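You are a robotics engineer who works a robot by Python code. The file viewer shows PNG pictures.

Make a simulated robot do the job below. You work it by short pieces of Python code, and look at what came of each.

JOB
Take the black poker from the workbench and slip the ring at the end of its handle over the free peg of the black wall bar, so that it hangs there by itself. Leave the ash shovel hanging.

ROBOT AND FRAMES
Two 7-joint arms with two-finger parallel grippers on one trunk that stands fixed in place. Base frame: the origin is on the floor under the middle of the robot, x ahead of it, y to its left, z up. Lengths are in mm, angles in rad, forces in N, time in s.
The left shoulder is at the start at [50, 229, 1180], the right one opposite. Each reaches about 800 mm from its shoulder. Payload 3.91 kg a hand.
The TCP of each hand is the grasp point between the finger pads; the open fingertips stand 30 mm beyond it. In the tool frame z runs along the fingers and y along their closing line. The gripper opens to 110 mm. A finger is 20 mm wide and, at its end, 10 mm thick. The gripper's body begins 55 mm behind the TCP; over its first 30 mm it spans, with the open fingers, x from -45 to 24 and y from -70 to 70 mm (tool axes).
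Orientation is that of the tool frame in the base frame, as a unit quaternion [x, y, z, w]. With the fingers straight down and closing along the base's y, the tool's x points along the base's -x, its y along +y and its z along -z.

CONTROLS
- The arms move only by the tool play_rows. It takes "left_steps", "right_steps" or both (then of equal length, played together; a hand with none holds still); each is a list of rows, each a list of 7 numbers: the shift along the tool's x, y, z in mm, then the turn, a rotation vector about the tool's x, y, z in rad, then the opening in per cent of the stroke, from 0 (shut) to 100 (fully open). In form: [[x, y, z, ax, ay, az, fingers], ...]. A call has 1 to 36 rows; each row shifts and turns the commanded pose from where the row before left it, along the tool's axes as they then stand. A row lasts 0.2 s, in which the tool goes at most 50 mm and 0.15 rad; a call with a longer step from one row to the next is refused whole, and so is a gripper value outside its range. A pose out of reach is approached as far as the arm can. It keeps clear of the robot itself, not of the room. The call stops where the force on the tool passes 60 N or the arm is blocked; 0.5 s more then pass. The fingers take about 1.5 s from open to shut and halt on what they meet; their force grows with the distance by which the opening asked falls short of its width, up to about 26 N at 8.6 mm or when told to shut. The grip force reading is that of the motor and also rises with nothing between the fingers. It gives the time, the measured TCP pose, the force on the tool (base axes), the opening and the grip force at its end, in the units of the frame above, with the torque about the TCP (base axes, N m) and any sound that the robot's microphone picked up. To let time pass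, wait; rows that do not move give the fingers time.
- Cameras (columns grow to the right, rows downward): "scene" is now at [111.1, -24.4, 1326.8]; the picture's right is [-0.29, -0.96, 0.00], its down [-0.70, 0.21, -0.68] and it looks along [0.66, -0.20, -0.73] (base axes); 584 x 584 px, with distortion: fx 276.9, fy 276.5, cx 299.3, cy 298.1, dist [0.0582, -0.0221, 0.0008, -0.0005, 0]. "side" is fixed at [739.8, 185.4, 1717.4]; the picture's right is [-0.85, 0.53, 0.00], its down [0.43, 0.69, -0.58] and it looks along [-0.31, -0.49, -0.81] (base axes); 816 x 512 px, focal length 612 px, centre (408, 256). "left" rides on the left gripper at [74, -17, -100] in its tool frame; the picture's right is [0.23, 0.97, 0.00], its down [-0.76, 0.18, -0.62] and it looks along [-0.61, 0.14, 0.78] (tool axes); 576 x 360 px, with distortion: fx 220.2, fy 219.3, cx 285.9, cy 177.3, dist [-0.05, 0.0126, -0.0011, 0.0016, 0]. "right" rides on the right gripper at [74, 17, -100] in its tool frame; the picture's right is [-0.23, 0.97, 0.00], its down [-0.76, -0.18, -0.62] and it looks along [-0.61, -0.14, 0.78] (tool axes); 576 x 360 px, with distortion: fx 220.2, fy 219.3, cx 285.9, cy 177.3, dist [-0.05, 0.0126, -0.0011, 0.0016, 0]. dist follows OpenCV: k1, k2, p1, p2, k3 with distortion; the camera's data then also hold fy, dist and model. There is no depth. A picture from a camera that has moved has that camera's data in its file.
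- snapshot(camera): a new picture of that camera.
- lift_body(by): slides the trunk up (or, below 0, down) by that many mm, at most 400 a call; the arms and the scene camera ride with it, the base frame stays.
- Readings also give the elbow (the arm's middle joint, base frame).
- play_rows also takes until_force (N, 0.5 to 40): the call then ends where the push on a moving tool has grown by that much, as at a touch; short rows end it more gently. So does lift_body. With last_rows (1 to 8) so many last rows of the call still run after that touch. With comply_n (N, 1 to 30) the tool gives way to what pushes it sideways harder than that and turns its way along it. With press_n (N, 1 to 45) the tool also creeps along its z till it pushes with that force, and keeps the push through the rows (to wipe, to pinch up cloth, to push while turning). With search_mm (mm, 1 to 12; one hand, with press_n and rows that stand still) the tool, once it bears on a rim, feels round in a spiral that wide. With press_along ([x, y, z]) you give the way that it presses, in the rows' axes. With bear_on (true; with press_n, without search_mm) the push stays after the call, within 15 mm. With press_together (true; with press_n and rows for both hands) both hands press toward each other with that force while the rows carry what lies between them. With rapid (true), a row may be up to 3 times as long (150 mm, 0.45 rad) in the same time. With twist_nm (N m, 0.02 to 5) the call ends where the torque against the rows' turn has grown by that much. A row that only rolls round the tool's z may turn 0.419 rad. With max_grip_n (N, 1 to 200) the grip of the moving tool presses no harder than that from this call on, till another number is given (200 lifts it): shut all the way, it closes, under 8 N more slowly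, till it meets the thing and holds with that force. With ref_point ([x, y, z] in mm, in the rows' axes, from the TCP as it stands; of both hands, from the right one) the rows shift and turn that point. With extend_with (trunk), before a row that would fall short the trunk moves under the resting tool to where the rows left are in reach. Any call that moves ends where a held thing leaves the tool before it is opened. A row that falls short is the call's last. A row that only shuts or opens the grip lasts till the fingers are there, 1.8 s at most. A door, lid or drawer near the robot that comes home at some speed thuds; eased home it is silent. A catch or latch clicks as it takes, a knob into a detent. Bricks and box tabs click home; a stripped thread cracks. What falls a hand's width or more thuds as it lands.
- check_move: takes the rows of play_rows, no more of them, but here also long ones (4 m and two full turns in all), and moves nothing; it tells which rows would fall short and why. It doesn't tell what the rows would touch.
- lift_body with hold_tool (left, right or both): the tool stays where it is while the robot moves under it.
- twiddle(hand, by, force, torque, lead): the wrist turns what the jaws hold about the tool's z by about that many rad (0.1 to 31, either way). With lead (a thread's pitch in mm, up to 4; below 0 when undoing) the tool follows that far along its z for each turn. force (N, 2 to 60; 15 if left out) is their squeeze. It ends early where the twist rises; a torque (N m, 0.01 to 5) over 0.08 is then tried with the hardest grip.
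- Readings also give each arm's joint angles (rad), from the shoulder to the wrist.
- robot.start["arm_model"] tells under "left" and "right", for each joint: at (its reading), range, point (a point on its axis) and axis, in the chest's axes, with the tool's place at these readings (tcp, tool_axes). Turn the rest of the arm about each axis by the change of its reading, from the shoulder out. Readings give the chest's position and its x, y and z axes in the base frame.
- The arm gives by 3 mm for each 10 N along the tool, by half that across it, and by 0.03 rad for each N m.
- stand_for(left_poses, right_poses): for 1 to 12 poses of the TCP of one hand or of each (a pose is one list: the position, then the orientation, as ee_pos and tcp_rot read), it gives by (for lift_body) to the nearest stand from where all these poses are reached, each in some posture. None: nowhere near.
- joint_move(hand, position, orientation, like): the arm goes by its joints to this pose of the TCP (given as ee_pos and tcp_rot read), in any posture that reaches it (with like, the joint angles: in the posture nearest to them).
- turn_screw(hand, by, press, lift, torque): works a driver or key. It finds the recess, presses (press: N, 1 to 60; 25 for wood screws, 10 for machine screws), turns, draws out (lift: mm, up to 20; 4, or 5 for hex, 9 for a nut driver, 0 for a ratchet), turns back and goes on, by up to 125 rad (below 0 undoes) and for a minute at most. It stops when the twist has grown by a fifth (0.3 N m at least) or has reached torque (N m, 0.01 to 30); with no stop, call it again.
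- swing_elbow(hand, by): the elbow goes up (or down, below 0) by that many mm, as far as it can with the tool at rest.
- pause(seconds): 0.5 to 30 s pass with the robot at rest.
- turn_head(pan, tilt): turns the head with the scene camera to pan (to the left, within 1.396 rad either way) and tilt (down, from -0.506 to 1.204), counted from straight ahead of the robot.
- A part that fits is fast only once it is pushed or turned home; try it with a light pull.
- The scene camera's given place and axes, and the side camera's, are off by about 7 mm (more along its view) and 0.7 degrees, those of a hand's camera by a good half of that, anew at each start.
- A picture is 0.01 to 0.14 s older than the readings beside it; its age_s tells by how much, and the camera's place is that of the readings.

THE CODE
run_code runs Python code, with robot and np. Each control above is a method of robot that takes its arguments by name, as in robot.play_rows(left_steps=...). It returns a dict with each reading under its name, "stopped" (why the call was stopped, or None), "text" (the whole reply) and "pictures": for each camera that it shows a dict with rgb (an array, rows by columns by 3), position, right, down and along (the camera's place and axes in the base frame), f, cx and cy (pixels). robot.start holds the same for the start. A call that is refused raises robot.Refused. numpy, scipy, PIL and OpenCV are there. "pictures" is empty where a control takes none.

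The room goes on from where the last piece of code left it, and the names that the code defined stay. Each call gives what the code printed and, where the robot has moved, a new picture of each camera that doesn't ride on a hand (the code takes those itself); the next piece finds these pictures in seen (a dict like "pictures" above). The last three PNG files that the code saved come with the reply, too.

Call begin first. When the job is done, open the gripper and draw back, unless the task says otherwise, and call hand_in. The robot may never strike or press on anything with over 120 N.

Request:
begin()

```text
The code runs in /workdir/runs/start0.
time_s: 0.0
left_ee_pos: [352.9, -25.9, 1195.9]
left_tcp_rot: [-0.001, 1.0, 0.0, 0.001]
left_wrist_force: [0.3, -0.1, 0.1]
left_torque: [0.03, -0.01, -0.01]
left_grip_width: 110.4
left_grasp_force: 0.1
left_joint angles: [1.997, 0.178, -1.372, 1.641, -1.122, 1.794, -1.583]
left_elbow: [330.5, 263.2, 1310.9]
right_ee_pos: [269.6, -398.6, 1159.3]
right_tcp_rot: [0.0, 1.0, 0.0, -0.001]
right_wrist_force: [0.0, -0.2, -0.5]
right_torque: [-0.01, -0.02, 0.03]
right_grip_width: 109.8
right_grasp_force: 0.0
right_joint angles: [0.815, 1.707, -0.239, 2.147, -1.147, 1.991, -2.545]
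right_elbow: [36.4, -536.8, 1218.9]
trunk travel left (down, up): [-400.0, 103.0]
chest position: [-0.6, 0.4, 1180.3]
chest axes: [[1.0, 0.0002, 0.0], [-0.0002, 1.0, 0.0], [0.0, 0.0, 1.0]]
head pan, tilt: [-0.291, 0.817]
at 0 s; pictures: scene, side
```

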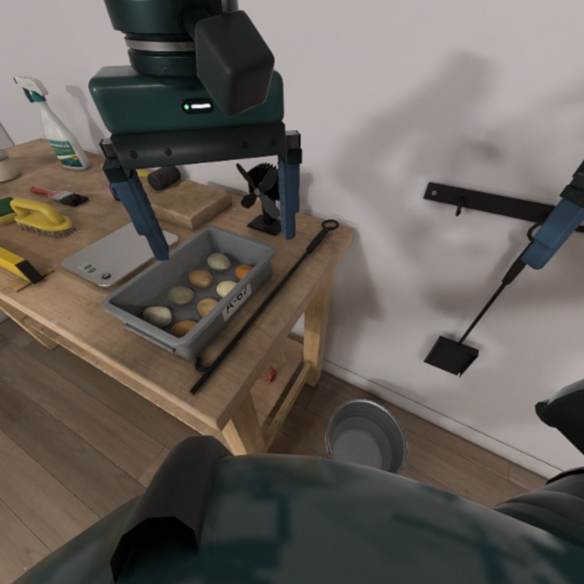

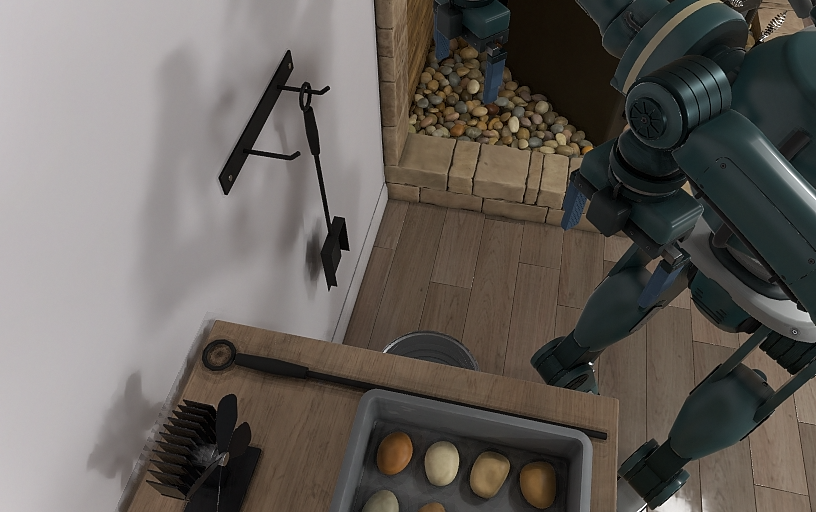

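```python
import numpy as np, cv2
from PIL import Image
from scipy.spatial.transform import Rotation as R
print(robot.start.keys())
for k,v in robot.start['pictures'].items():
    print(k,{a:(b if a!='rgb' else b.shape) for a,b in v.items()})
print(robot.start['arm_model'])
def save(p,name,crop=None,s=1):
    im=p['rgb'] if isinstance(p,dict) else p
    if crop is not None:
        im=im[crop[1]:crop[3],crop[0]:crop[2]]
    im=cv2.resize(im,None,fx=s,fy=s,interpolation=cv2.INTER_CUBIC)
    Image.fromarray(im).save(name)
L0=robot.snapshot(camera='left'); R0=robot.snapshot(camera='right')
print(L0.keys(), L0['text'])
save(L0['pictures']['left'],'l.png',s=2)
save(R0['pictures']['right'],'r.png',s=2)
save(robot.start['pictures']['side'],'s.png',s=2)
```

```text
dict_keys(['stopped', 'text', 'time_s', 'left_ee_pos', 'left_tcp_rot', 'left_wrist_force', 'left_torque', 'left_grip_width', 'left_grasp_force', 'left_joint angles', 'left_elbow', 'right_ee_pos', 'right_tcp_rot', 'right_wrist_force', 'right_torque', 'right_grip_width', 'right_grasp_force', 'right_joint angles', 'right_elbow', 'trunk travel left (down, up)', 'chest position', 'chest axes', 'head pan, tilt', 'pictures', 'arm_model'])
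scene {'position': array([ 111.1,  -24.4, 1326.8]), 'right': array([-0.2865, -0.9581,  0.    ]), 'down': array([-0.699 ,  0.209 , -0.6839]), 'along': array([ 0.6553, -0.1959, -0.7296]), 'f': 276.9, 'cx': 299.3, 'cy': 298.1, 'fy': 276.5, 'dist': array([ 0.0582, -0.0221,  0.0008, -0.0005,  0.    ]), 'model': 'radial', 'age_s': 0.042, 'rgb': (584, 584, 3)}
right {'position': array([ 196.3, -382.7, 1260.1]), 'right': array([0.2273, 0.9738, 0.0012]), 'down': array([ 0.7616, -0.1785,  0.623 ]), 'along': array([ 0.6069, -0.1407, -0.7822]), 'f': 220.2, 'cx': 285.9, 'cy': 177.3, 'fy': 219.3, 'dist': array([-0.05  ,  0.0126, -0.0011,  0.0016,  0.    ]), 'model': 'radial', 'age_s': 0.04, 'rgb': (360, 576, 3)}
left {'position': array([ 278.3,  -44.9, 1295.8]), 'right': array([-2.270e-01,  9.739e-01, -2.000e-04]), 'down': array([0.7625, 0.1778, 0.622 ]), 'along': array([ 0.6058,  0.1411, -0.7829]), 'f': 220.2, 'cx': 285.9, 'cy': 177.3, 'fy': 219.3, 'dist': array([-0.05  ,  0.0126, -0.0011,  0.0016,  0.    ]), 'model': 'radial', 'age_s': 0.02, 'rgb': (360, 576, 3)}
side {'position': array([ 739.8,  185.4, 1717.4]), 'right': array([-0.8453,  0.5343,  0.    ]), 'down': array([ 0.4334,  0.6857, -0.5848]), 'along': array([-0.3124, -0.4943, -0.8112]), 'f': 612.5, 'cx': 408.0, 'cy': 256.0, 'age_s': 0.042, 'rgb': (512, 816, 3)}
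{'left': {'at': [1.99648, 0.17733, -1.37253, 1.64061, -1.12155, 1.79385, -1.58389], 'range': [[-1.15192, 2.96706], [-0.40143, 2.56563], [-2.56563, 2.56563], [0.03491, 2.51327], [-2.86234, 2.86234], [-2.00713, 2.00713], [-3.00197, 3.00197]], 'point': [[50.0, 164.6, 0.0], [50.0, 229.0, 0.0], [133.4, 245.4, 37.8], [329.4, 264.4, 131.0], [348.7, 173.0, 160.8], [351.5, -25.9, 206.1], [351.5, -25.9, 151.1]], 'axis': [[0.0, -1.0, 0.0], [-0.413, 0.0, 0.9107], [-0.8965, -0.1765, -0.4065], [0.4365, -0.1939, -0.8785], [-0.0136, 0.975, -0.2219], [0.9999, 0.0138, -0.0005], [0.0005, 0.0007, 1.0]], 'slides': [False, False, False, False, False, False, False], 'tcp': [351.4, -26.0, 16.1], 'tool_axes': [[-1.0, -0.0008, 0.0005], [-0.0008, 1.0, -0.0007], [-0.0005, -0.0007, -1.0]]}, 'right': {'at': [0.81542, 1.70641, -0.23841, 2.14745, -1.14633, 1.99107, -2.54452], 'range': [[-1.15192, 2.96706], [-0.40143, 2.56563], [-2.56563, 2.56563], [0.03491, 2.51327], [-2.86234, 2.86234], [-2.00713, 2.00713], [-3.00197, 3.00197]], 'point': [[50.0, -164.6, 0.0], [50.0, -229.0, 0.0], [40.9, -321.1, 8.6], [36.2, -536.8, 39.7], [116.2, -504.5, 86.4], [270.2, -399.7, 169.6], [270.2, -399.7, 114.6]], 'axis': [[0.0, -1.0, 0.0], [-0.6855, 0.0, -0.728], [-0.0984, -0.9908, 0.0926], [-0.5391, 0.1313, 0.832], [0.7549, 0.5134, 0.4081], [-0.5624, 0.8269, 0.0001], [0.0, 0.0001, -1.0]], 'slides': [False, False, False, False, False, False, False], 'tcp': [270.2, -399.7, -20.4], 'tool_axes': [[-1.0, -0.0002, 0.0], [-0.0002, 1.0, 0.0001], [0.0, 0.0001, -1.0]]}}
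dict_keys(['stopped', 'text', 'taken', 'pictures']) taken
at 0 s; pictures: l.png, r.png, s.png
```

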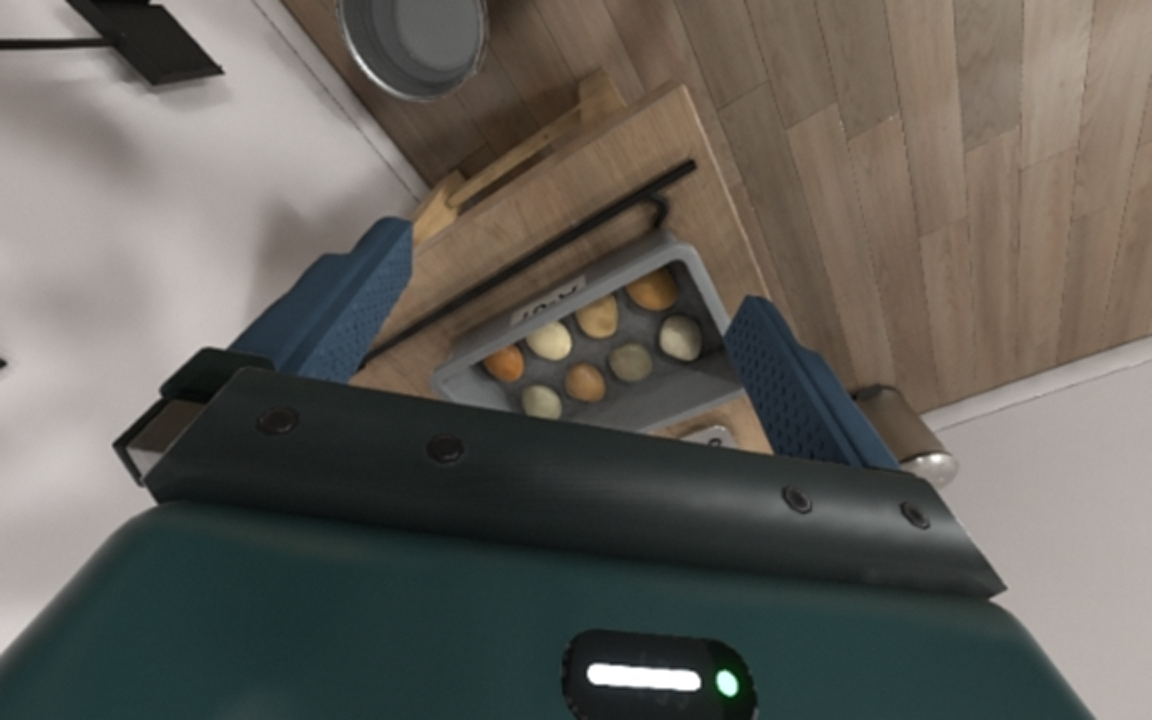

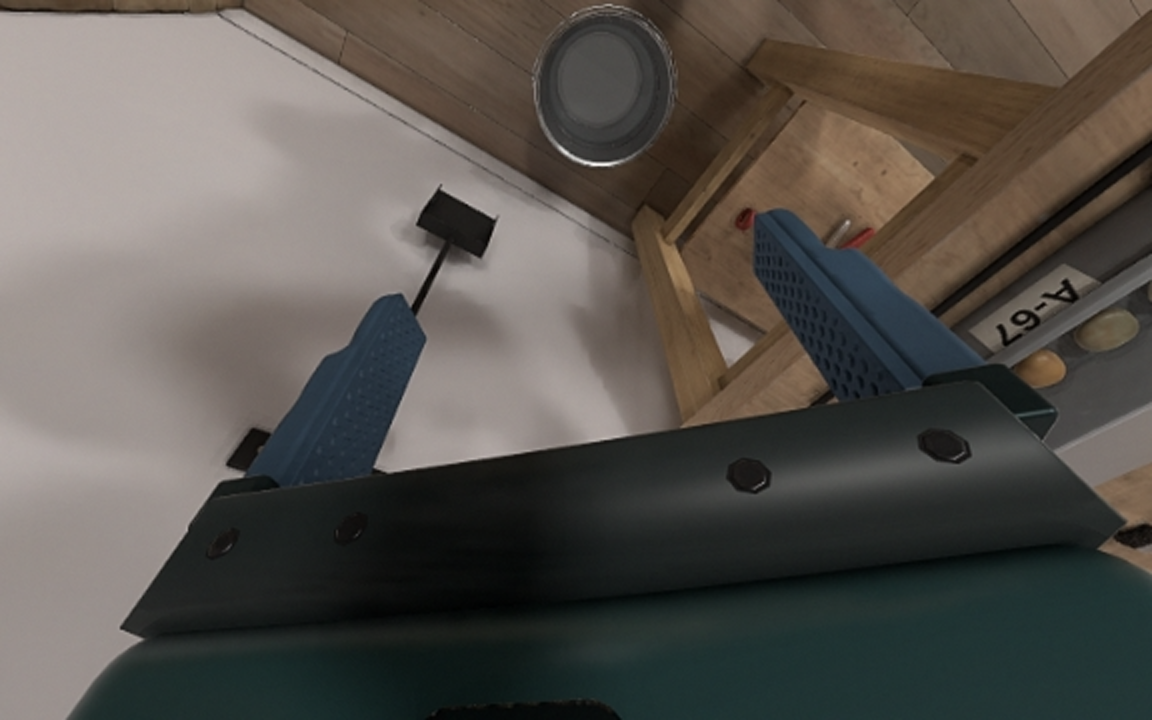

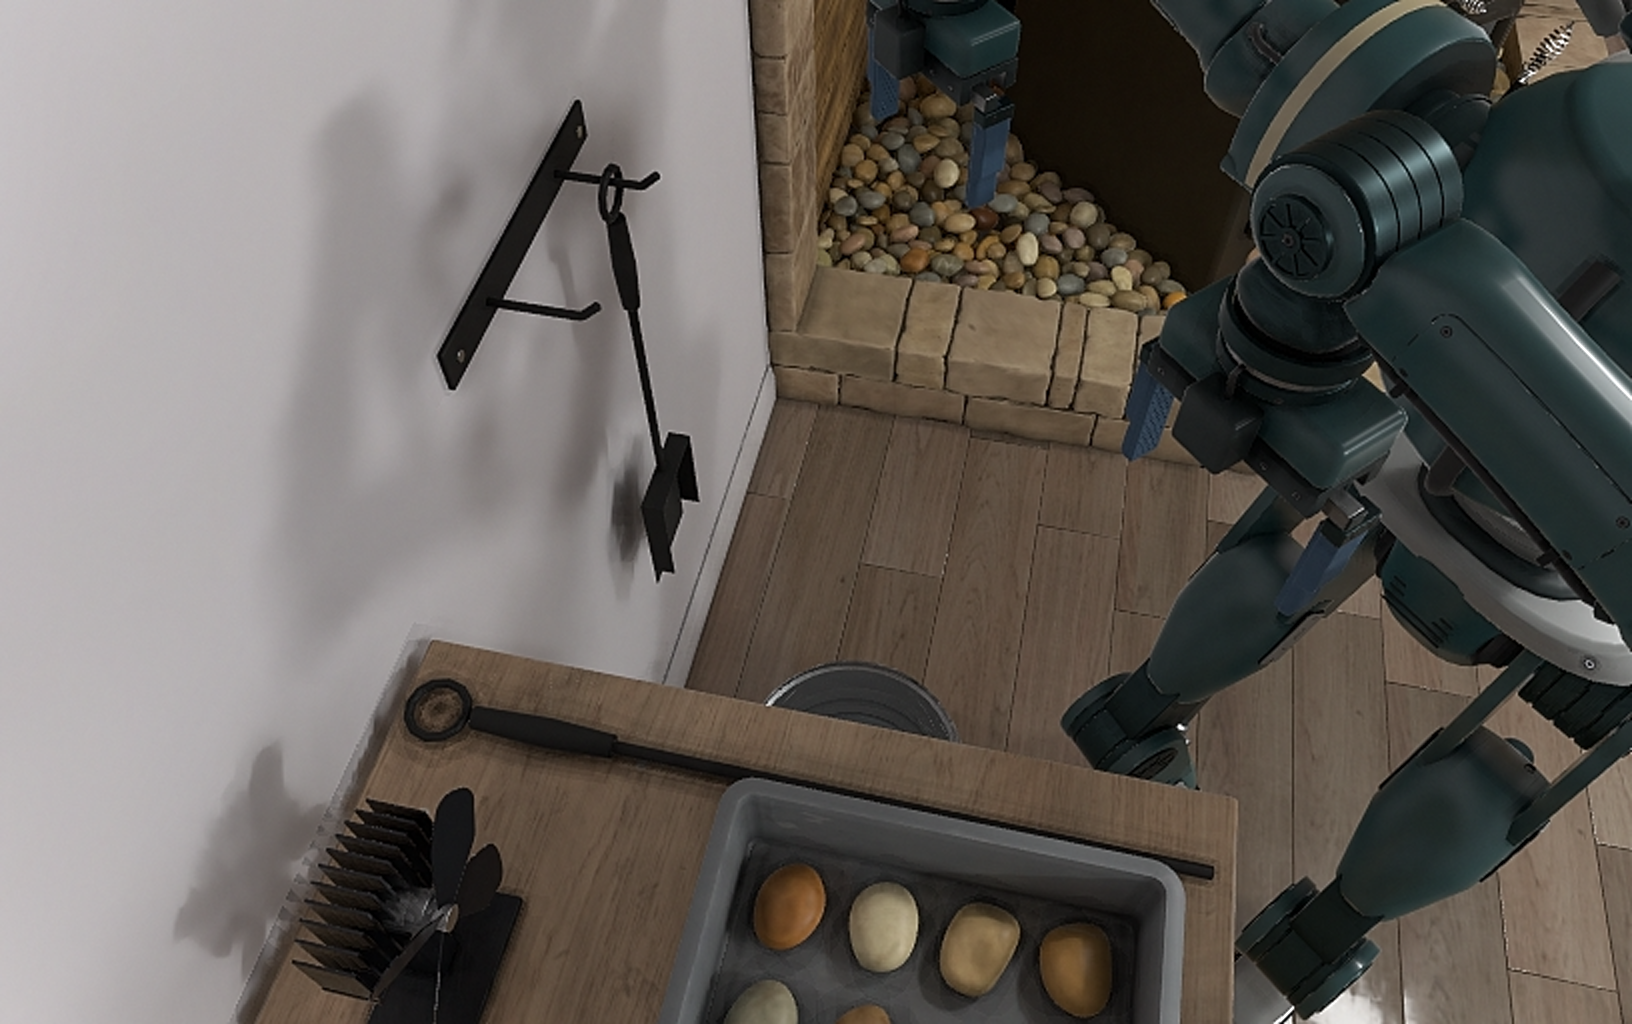

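```python
def Kd(p):
    K=np.array([[p['f'],0,p['cx']],[0,p.get('fy',p['f']),p['cy']],[0,0,1.]])
    return K,np.array(p.get('dist',np.zeros(5)),float)
def ray(p,uv):
    K,d=Kd(p)
    n=cv2.undistortPointsIter(np.array([[uv]],float),K,d,None,None,(3,100,1e-9))[0,0]
    v=p['right']*n[0]+p['down']*n[1]+p['along']
    return np.array(p['position'],float),v/np.linalg.norm(v)
def proj(p,X):
    K,d=Kd(p)
    X=np.atleast_2d(np.array(X,float))-p['position']
    c=np.stack([X@p['right'],X@p['down'],X@p['along']],1)
    return cv2.projectPoints(c,np.zeros(3),np.zeros(3),K,d)[0][:,0]
def tri(*obs):
    A=np.zeros((3,3));b=np.zeros(3);rs=[]
    for p,uv in obs:
        o,v=ray(p,uv);M=np.eye(3)-np.outer(v,v);A+=M;b+=M@o;rs.append((o,M))
    X=np.linalg.solve(A,b)
    return X.round(1),[round(float(np.linalg.norm(M@(X-o))),1) for o,M in rs]
def onz(p,uv,z):
    o,v=ray(p,uv);return (o+v*(z-o[2])/v[2]).round(1)
def grid(p,name,crop,s,step=10,gam=1.0):
    im=p['rgb'][crop[1]:crop[3],crop[0]:crop[2]]
    im=(255*(im/255.)**gam).astype(np.uint8)
    im=cv2.resize(im,None,fx=s,fy=s,interpolation=cv2.INTER_CUBIC).copy()
    for u in range((crop[0]+step-1)//step*step,crop[2],step):
        x=int((u-crop[0]+.5)*s);cv2.line(im,(x,0),(x,8),(255,0,0),1)
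        if u%(2*step)==0: cv2.putText(im,str(u),(x-12,20),0,.4,(255,0,0),1)
    for v in range((crop[1]+step-1)//step*step,crop[3],step):
        y=int((v-crop[1]+.5)*s);cv2.line(im,(0,y),(8,y),(255,0,0),1)
        if v%(2*step)==0: cv2.putText(im,str(v),(10,y+4),0,.4,(255,0,0),1)
    Image.fromarray(im).save(name)
S0=robot.start['pictures']['scene'];D0=robot.start['pictures']['side']
grid(S0,'a.png',(170,200,370,420),5,gam=.7)
grid(S0,'b.png',(400,160,584,390),5,gam=.7)
grid(D0,'c.png',(200,40,370,220),6,gam=.7)
```

```text
at 0 s; pictures: a.png, b.png, c.png
```

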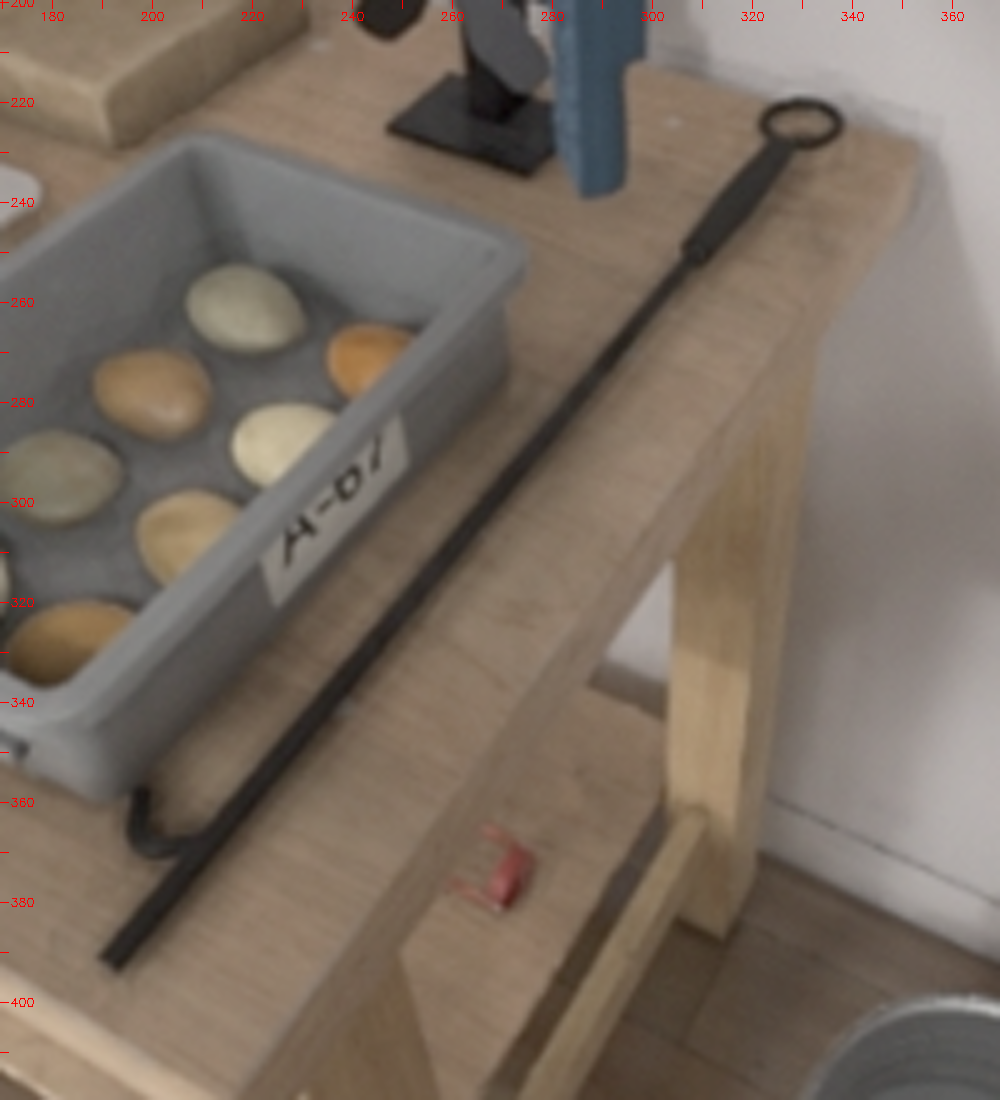

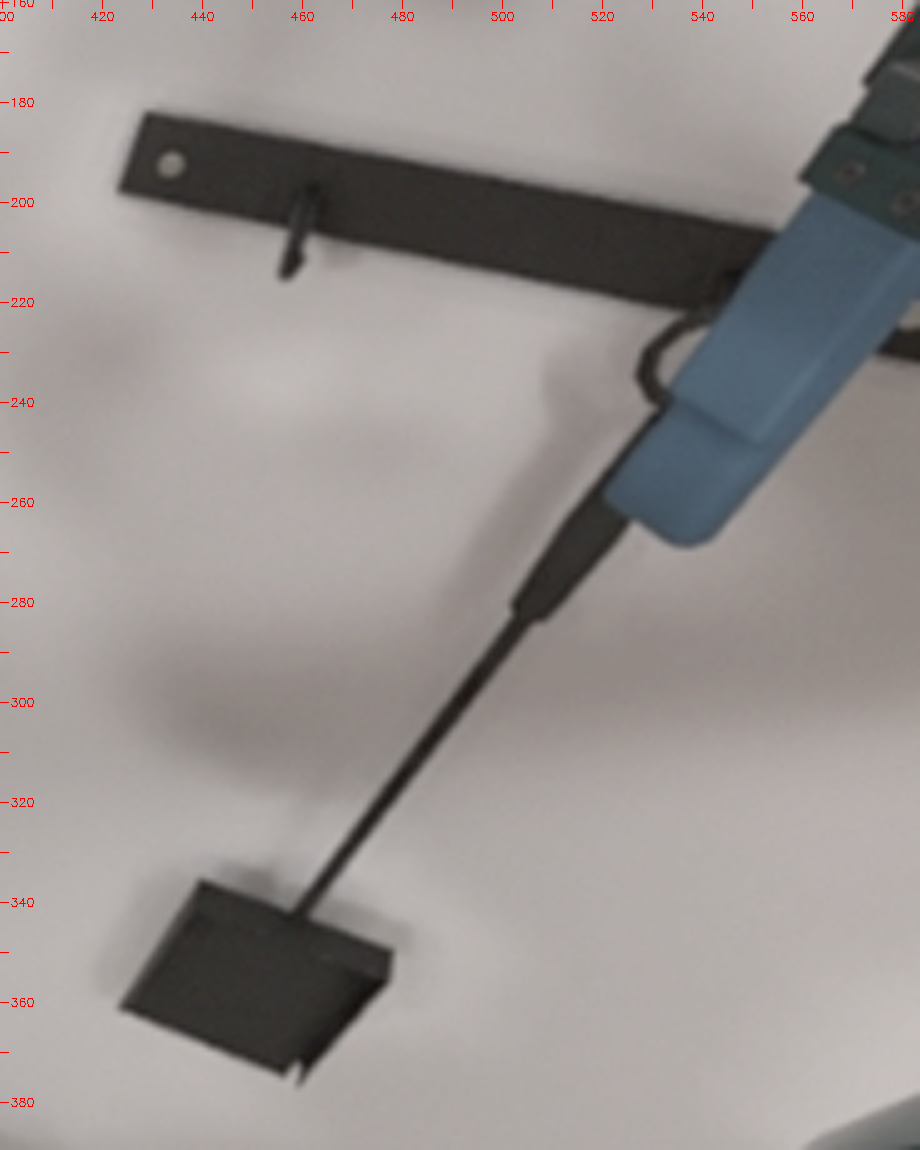

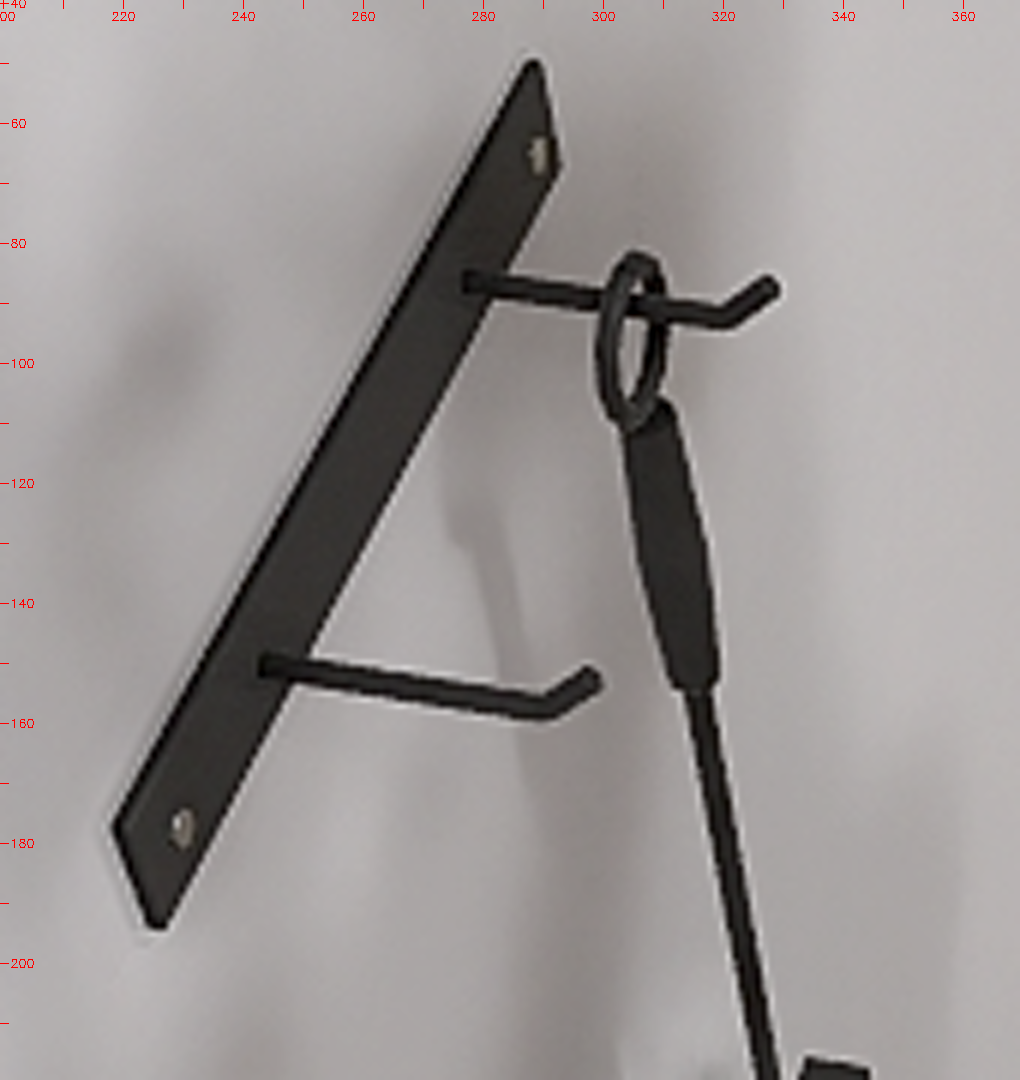

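```python
Lp=L0['pictures']['left'];Rp=R0['pictures']['right']
print('ring',tri((S0,(329.8,224)),(D0,(219,354.8))))
print('handle start',tri((S0,(326,229)),(D0,(236,358.5))))
print('handle end',tri((S0,(308.5,250)),(D0,(307,372.5))))
print('tip',tri((S0,(191.5,392.5)),(D0,(606.5,436)),(Lp,(347,81.5))))
print('bench corner far',tri((S0,(353,228.5)),(D0,(215.5,320))))
print('bench corner near',tri((S0,(217,422)),(D0,(618.5,399)),(Lp,(341.5,42))))
print('screw',tri((S0,(433.7,192.3)),(D0,(229.8,177.5))))
print('peg base',tri((S0,(462,198)),(D0,(243.5,150))))
print('peg bend',tri((S0,(457,213.5)),(D0,(290.5,157.5))))
print('peg tip',tri((S0,(458,211)),(D0,(298.5,152.5))))
print('bar corner',tri((S0,(428.7,182)),(D0,(219,177))),tri((S0,(423.3,197.5)),(D0,(226,194))))
print('shovel handle end',tri((S0,(505,282.5)),(D0,(315.5,154))))
print('shovel blade top',tri((S0,(459,342.5)),(D0,(330.5,232)),(Rp,(224.5,120))))
grid(D0,'c.png',(190,310,420,420),5,gam=.7)
```

```text
ring (array([ 756.6, -311. ,  892.5]), [2.8, 2.8])
handle start (array([ 737.6, -292.6,  891.3]), [2.9, 2.9])
handle end (array([ 658.8, -215.6,  892.2]), [3.0, 3.0])
tip (array([354.6,  84.8, 889.8]), [2.1, 1.1, 2.9])
bench corner far (array([ 738.7, -378.6,  877. ]), [4.1, 4.1])
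bench corner near (array([299.3,  52.7, 882.3]), [2.4, 1.4, 3.4])
screw (array([ 625.3, -509.2, 1018.5]), [4.0, 4.0])
peg base (array([ 583.5, -553.9, 1017.9]), [4.3, 4.3])
peg bend (array([ 527.5, -497.1, 1019.6]), [4.0, 4.0])
peg tip (array([ 516.9, -485.4, 1033.6]), [4.8, 4.8])
bar corner (array([ 641.8, -499.9, 1037.1]), [4.3, 4.3]) (array([ 640.6, -498.7, 1000. ]), [3.8, 3.8])
shovel handle end (array([ 435.4, -630.7,  866.9]), [3.7, 3.7])
shovel blade top (array([ 431.8, -630. ,  618.1]), [7.5, 4.7, 3.7])
at 0 s; pictures: c.png
```

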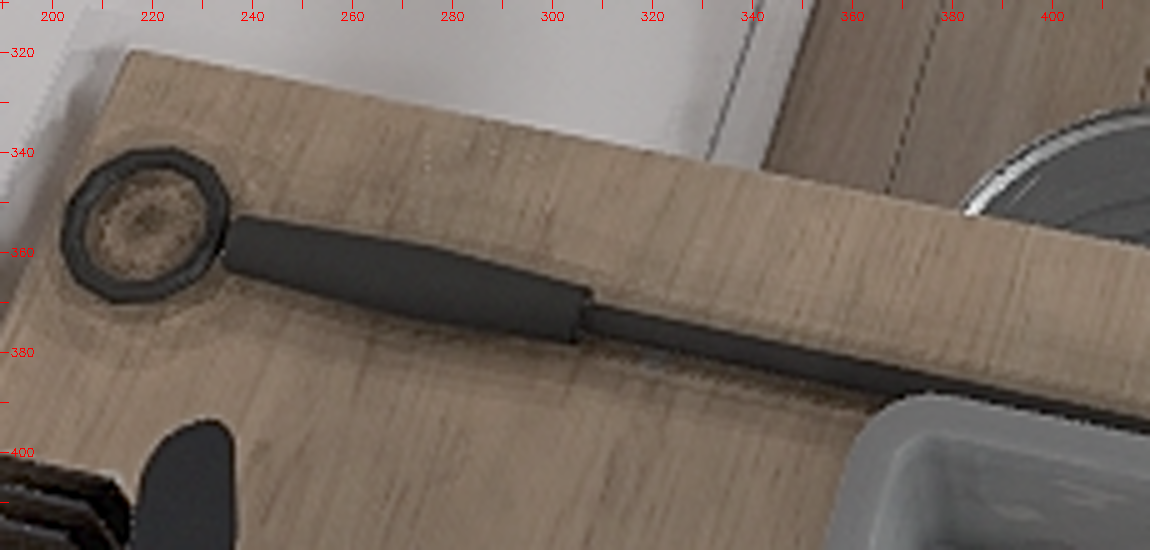

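```python
st=dict(robot.start)
def upd(r):
    for k,v in r.items():
        if k not in('pictures',): st[k]=v
    return r
def pose(h): return np.array(st[h+'_ee_pos'],float),R.from_quat(st[h+'_tcp_rot'])
def mkrows(h,wps,g,step=35,astep=0.11,start=None):
    p,r=pose(h) if start is None else start
    rows=[]
    for P,Q in wps:
        P=np.array(P,float);Q=r if Q is None else Q
        rv=(r.inv()*Q).as_rotvec()
        n=max(1,int(np.ceil(max(np.linalg.norm(P-p)/step,np.linalg.norm(rv)/astep))))
        p0,r0=p,r
        for i in range(1,n+1):
            pn=p0+(P-p0)*i/n;rn=r0*R.from_rotvec(rv*i/n)
            rows.append([*map(float,r.inv().apply(pn-p)),*map(float,(r.inv()*rn).as_rotvec()),float(g)])
            p,r=pn,rn
    return rows
def show(r,h):
    print('t',r.get('time_s'),'stopped',r['stopped'],'|',h,r[h+'_ee_pos'],r[h+'_tcp_rot'],'F',r[h+'_wrist_force'],'T',r[h+'_torque'],'w',r[h+'_grip_width'],r[h+'_grasp_force'],'\n  q',r[h+'_joint angles'],'elbow',r[h+'_elbow'],'chest',r['chest position'])
    extra=[l for l in r['text'].split('\n') if not any(l.startswith(k) for k in ('left_','right_','time_s','chest','trunk travel','head pan'))]
    if extra: print('  ',extra)
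def go(h,wps,g,step=35,astep=0.11,**kw):
    rows=mkrows(h,wps,g,step,astep)
    for i in range(0,len(rows),36):
        r=upd(robot.play_rows(**{h+'_steps':rows[i:i+36]},**kw))
        if r['stopped']: break
    show(r,h);return r
def chk(h,wps,g=50,start=None):
    rows=mkrows(h,wps,g,step=100,astep=0.3)
    r=robot.check_move(**{h+'_steps':rows});print(len(rows),r['text']);return r
def ori(z,x):
    z=np.array(z,float);z/=np.linalg.norm(z);x=np.array(x,float);x-=z*(x@z);x/=np.linalg.norm(x)
    return R.from_matrix(np.stack([x,np.cross(z,x),z],1))
def snap(c): return robot.snapshot(camera=c)['pictures'][c]
d=np.array([756.6-354.6,-311-84.8,0]);d/=np.linalg.norm(d);up=np.array([0,0,1.]);t=np.cross(up,d)
print(d,t)
Qg=ori(-up,-d);Qh=ori(d,-up)
chk('left',[([380,250,1200],None)])
chk('right',[([560,-150,1100],Qg)])
ring0=np.array([756.6,-311,892])
G=ring0-d*270
print(robot.stand_for(right_poses=[[*G[:2],912,*Qg.as_quat()],[*G[:2],1100,*Qg.as_quat()],[440,-410,1000,*Qg.as_quat()],[440,-410,760,*Qh.as_quat()],[540,-510,730,*Qh.as_quat()]])['text'])
```

```text
[ 0.71258045 -0.70159041  0.        ] [ 0.70159041  0.71258045 -0.        ]
3 every row is in reach
4 right hand would fall short: row 4 (row 4: joint 1, 2 at its end (1 is at the shoulder); short by 48.0 mm and 0.105 rad; another posture of the arm reaches the last pose; with extend_with the robot looks for a place from which the rows are in reach)
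by: -100.0
at 0 s; pictures: scene, side
```

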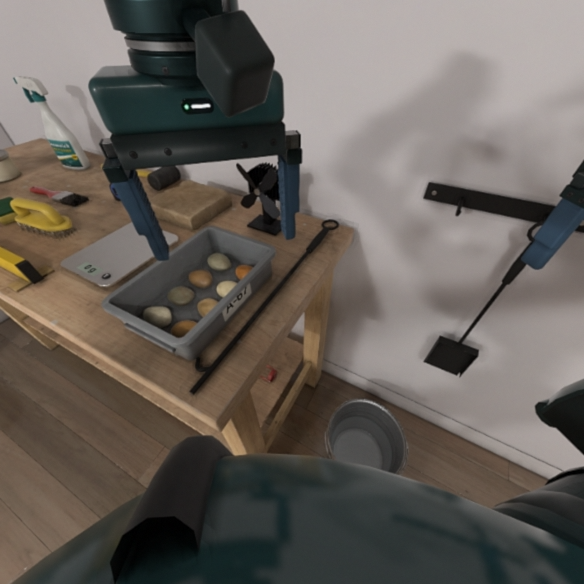

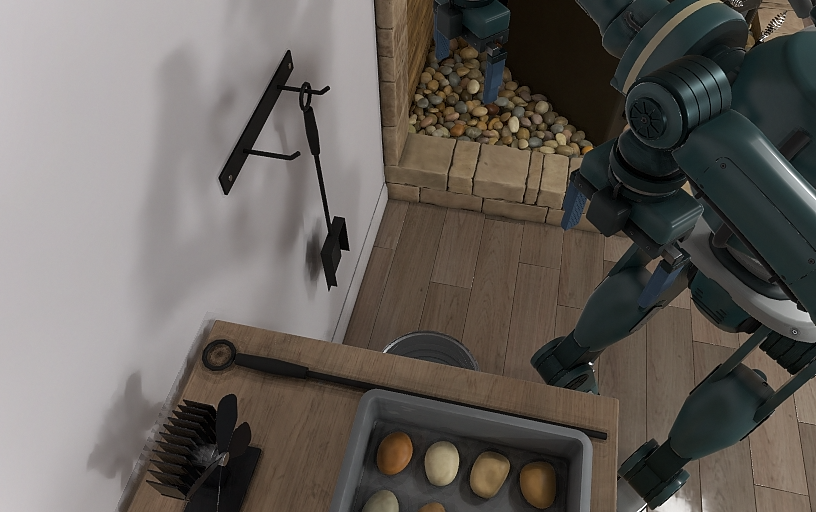

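```python
from scipy.optimize import least_squares
AM=robot.start['arm_model']
def fk(h,q,cz=1180.3,full=False):
    m=AM[h];Rm=np.eye(3);tm=np.zeros(3);pts=[]
    for i in range(7):
        a=np.array(m['axis'][i],float);a/=np.linalg.norm(a);p=np.array(m['point'][i])
        pts.append(Rm@p+tm)
        Ri=R.from_rotvec(a*(q[i]-m['at'][i])).as_matrix()
        tm=tm+Rm@(p-Ri@p);Rm=Rm@Ri
    c=np.array([0,0,cz])
    P=Rm@np.array(m['tcp'])+tm+c;Q=R.from_matrix(Rm@np.array(m['tool_axes']).T)
    return (P,Q,np.array(pts)+c) if full else (P,Q)
def ik(h,P,Q,q0,cz=1180.3,w=0.3):
    lim=np.array(AM[h]['range']);q0=np.clip(q0,lim[:,0]+.021,lim[:,1]-.021)
    def f(q):
        p,r=fk(h,q,cz);return np.r_[p-P,300*(Q.inv()*r).as_rotvec(),w*(q-q0)]
    s=least_squares(f,q0,bounds=(lim[:,0]+.02,lim[:,1]-.02),max_nfev=40)
    return s.x,np.linalg.norm(s.fun[:6])
print(fk('right',st['right_joint angles'])[0])
rng=np.random.default_rng(0);np.set_printoptions(precision=2,suppress=True,linewidth=160)
lim=np.array(AM['right']['range'])
for name,P,Q,cz in [('graspA',[*G[:2],912],Qg,1180),('graspA',[*G[:2],912],Qg,1080),('hangA',[540,-510,730],Qh,1080),('hangA',[540,-510,730],Qh,980)]:
    print(name,cz)
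    for k in range(10):
        q,e=ik('right',np.array(P),Q,rng.uniform(lim[:,0],lim[:,1]),cz)
        if e<2: print(q,fk('right',q,cz,True)[2][3].round(),'margin',np.minimum(q-lim[:,0],lim[:,1]-q).min().round(2))
```

```text
[ 270.22792968 -399.97546902 1159.78500753]
graspA 1180
[ 1.86  0.16 -2.45  1.17  2.27 -1.    1.43] [ 349. -267. 1254.] margin 0.11
[ 1.3   0.36 -1.36  1.17 -1.84  1.58 -1.58] [ 338. -319. 1106.] margin 0.43
[ 1.09  0.27 -0.94  1.17  0.94 -1.78  1.46] [ 324. -295. 1050.] margin 0.22
[ 0.85 -0.38  0.22  1.17  2.69  1.96 -2.41] [ 280. -118. 1003.] margin 0.02
graspA 1080
[ 1.32  0.31 -1.03  1.2   1.16 -1.89  1.54] [ 344. -306. 1014.] margin 0.11
[ 1.33  0.31 -1.05  1.2   1.18 -1.88  1.54] [ 344. -308. 1017.] margin 0.12
[ 1.24  0.26 -0.88  1.2   1.02 -1.97  1.5 ] [ 342. -293.  995.] margin 0.04
[ 1.23  0.25 -0.85  1.2   0.99 -1.99  1.48] [ 341. -290.  991.] margin 0.02
[ 1.82  0.35 -1.94  1.2   1.9  -1.4   1.56] [ 340. -317. 1147.] margin 0.61
[ 1.59  0.38 -1.52  1.2  -1.58  1.63 -1.55] [ 345. -327. 1086.] margin 0.38
hangA 1080
[ 0.56 -0.28  1.18  1.24  2.08 -0.3  -2.74] [ 218. -162.  827.] margin 0.12
[ 0.78  0.9  -1.55  1.24 -0.55 -1.32  2.32] [ 198. -459.  932.] margin 0.68
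[ 0.16  0.23  0.17  1.24  1.57  0.55 -1.34] [ 118. -303.  786.] margin 0.63
[ 0.25 -0.01  0.53  1.24 -2.08 -0.3   1.97] [ 144. -237.  784.] margin 0.4
[ 0.15  0.4  -0.07  1.24 -1.36 -0.73  1.84] [ 114. -349.  800.] margin 0.8
hangA 980
[ 0.46  1.01 -0.87  1.58 -0.63 -1.24  1.88] [ 141. -484.  827.] margin 0.77
[ 1.61 -0.09  2.55  1.58  0.76 -1.1  -2.75] [ 360. -211.  977.] margin 0.02
[ 0.13  0.54 -0.08  1.58  2.21  0.85 -1.7 ] [ 104. -388.  719.] margin 0.66
[ 0.6   1.06 -1.07  1.58 -0.57 -1.29  1.96] [ 152. -490.  847.] margin 0.72
[ 1.27 -0.38  2.    1.58  0.99 -0.75 -2.39] [ 329. -130.  885.] margin 0.02
[ 0.95  1.1  -1.56  1.58 -0.44 -1.37  2.12] [ 179. -496.  888.] margin 0.64
[ 0.14  0.31  0.16  1.58  2.11  0.65 -1.9 ] [ 111. -326.  691.] margin 0.71
at 0 s; pictures: none, as the robot has not moved
```

```python
chk('left',[([470,-20,1100],Qg),([600,-150,1100],Qg)])
r=go('left',[([470,-20,1100],Qg)],100)
L1=snap('left');save(L1,'l1.png',s=2)
```

```text
5 left hand would fall short: row 5 (row 5: joint 7 at its end (1 is at the shoulder); short by 86.0 mm and 0.0 rad; no clear posture reaches the last pose from here; with extend_with the robot looks for a place from which the rows are in reach)
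t 2.0 stopped None | left [468.0, -22.2, 1099.2] [0.381, 0.925, -0.001, -0.002] F [0.0, -0.1, -0.1] T [0.01, -0.01, -0.05] w 110.4 0.0 
  q [1.787, 0.141, -1.515, 1.36, -1.375, 1.698, -2.684] elbow [354.0, 250.0, 1245.6] chest [-0.6, 0.4, 1180.3]
   ["left joints allow a turn about the tool's z of: [0.349, -6.109]"]
at 2 s; pictures: scene, side, l1.png
```

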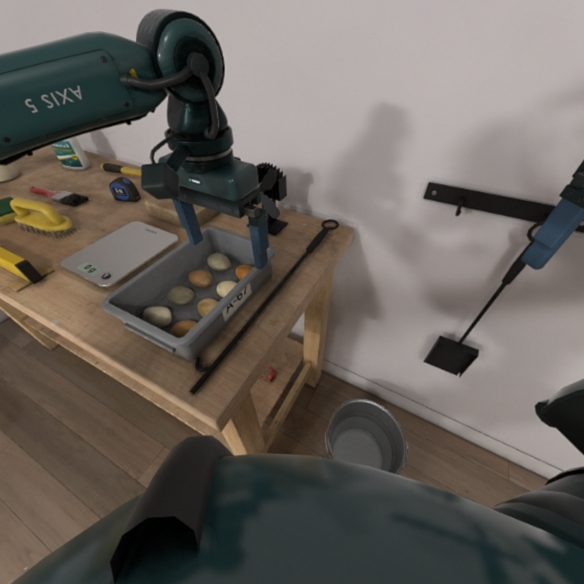

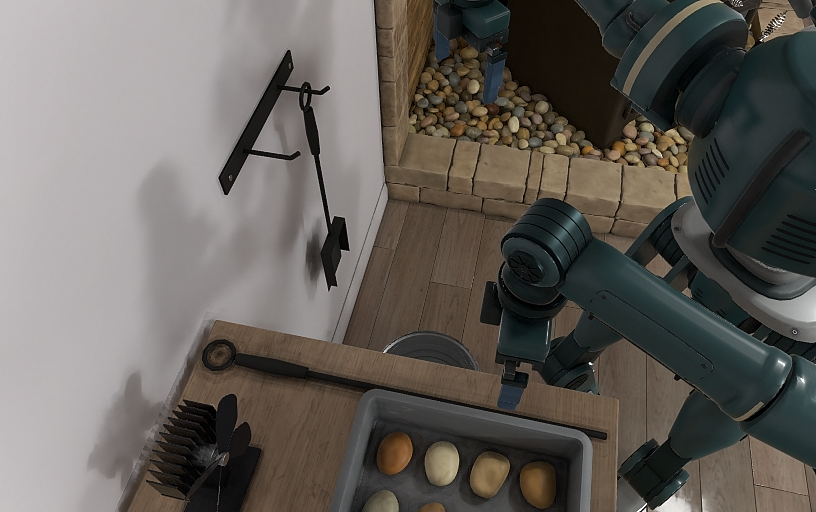

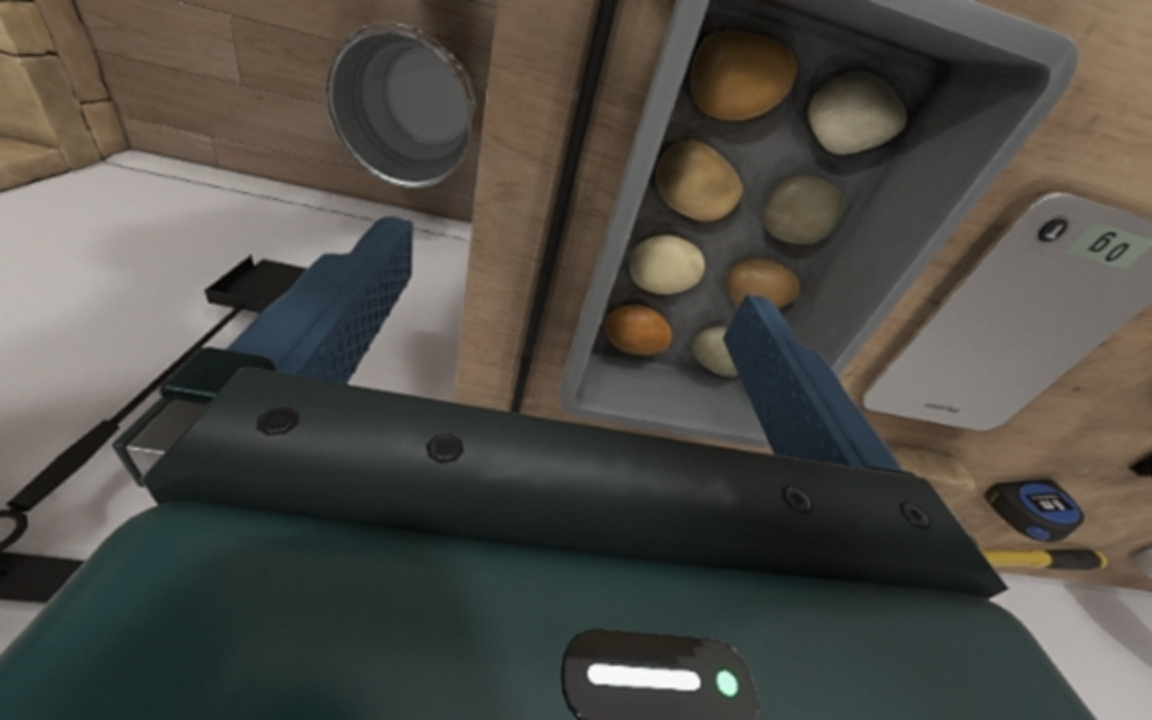

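```python
r=go('left',[([400,55,1060],Qg)],100)
L2=snap('left');grid(L2,'l2.png',(150,0,480,230),4,gam=.8)
grid(L1,'l1.png',(200,0,560,240),4,gam=.8)
```

```text
t 3.2 stopped None | left [400.0, 56.7, 1060.4] [0.379, 0.925, 0.0, 0.003] F [0.0, 0.3, -0.1] T [-0.01, -0.04, -0.01] w 110.4 0.1 
  q [1.73, 0.463, -1.525, 1.868, -1.403, 1.637, -2.505] elbow [333.0, 347.4, 1226.9] chest [-0.6, 0.5, 1180.3]
   ["left joints allow a turn about the tool's z of: [0.524, -6.109]"]
at 3 s; pictures: scene, side, l2.png, l1.png
```

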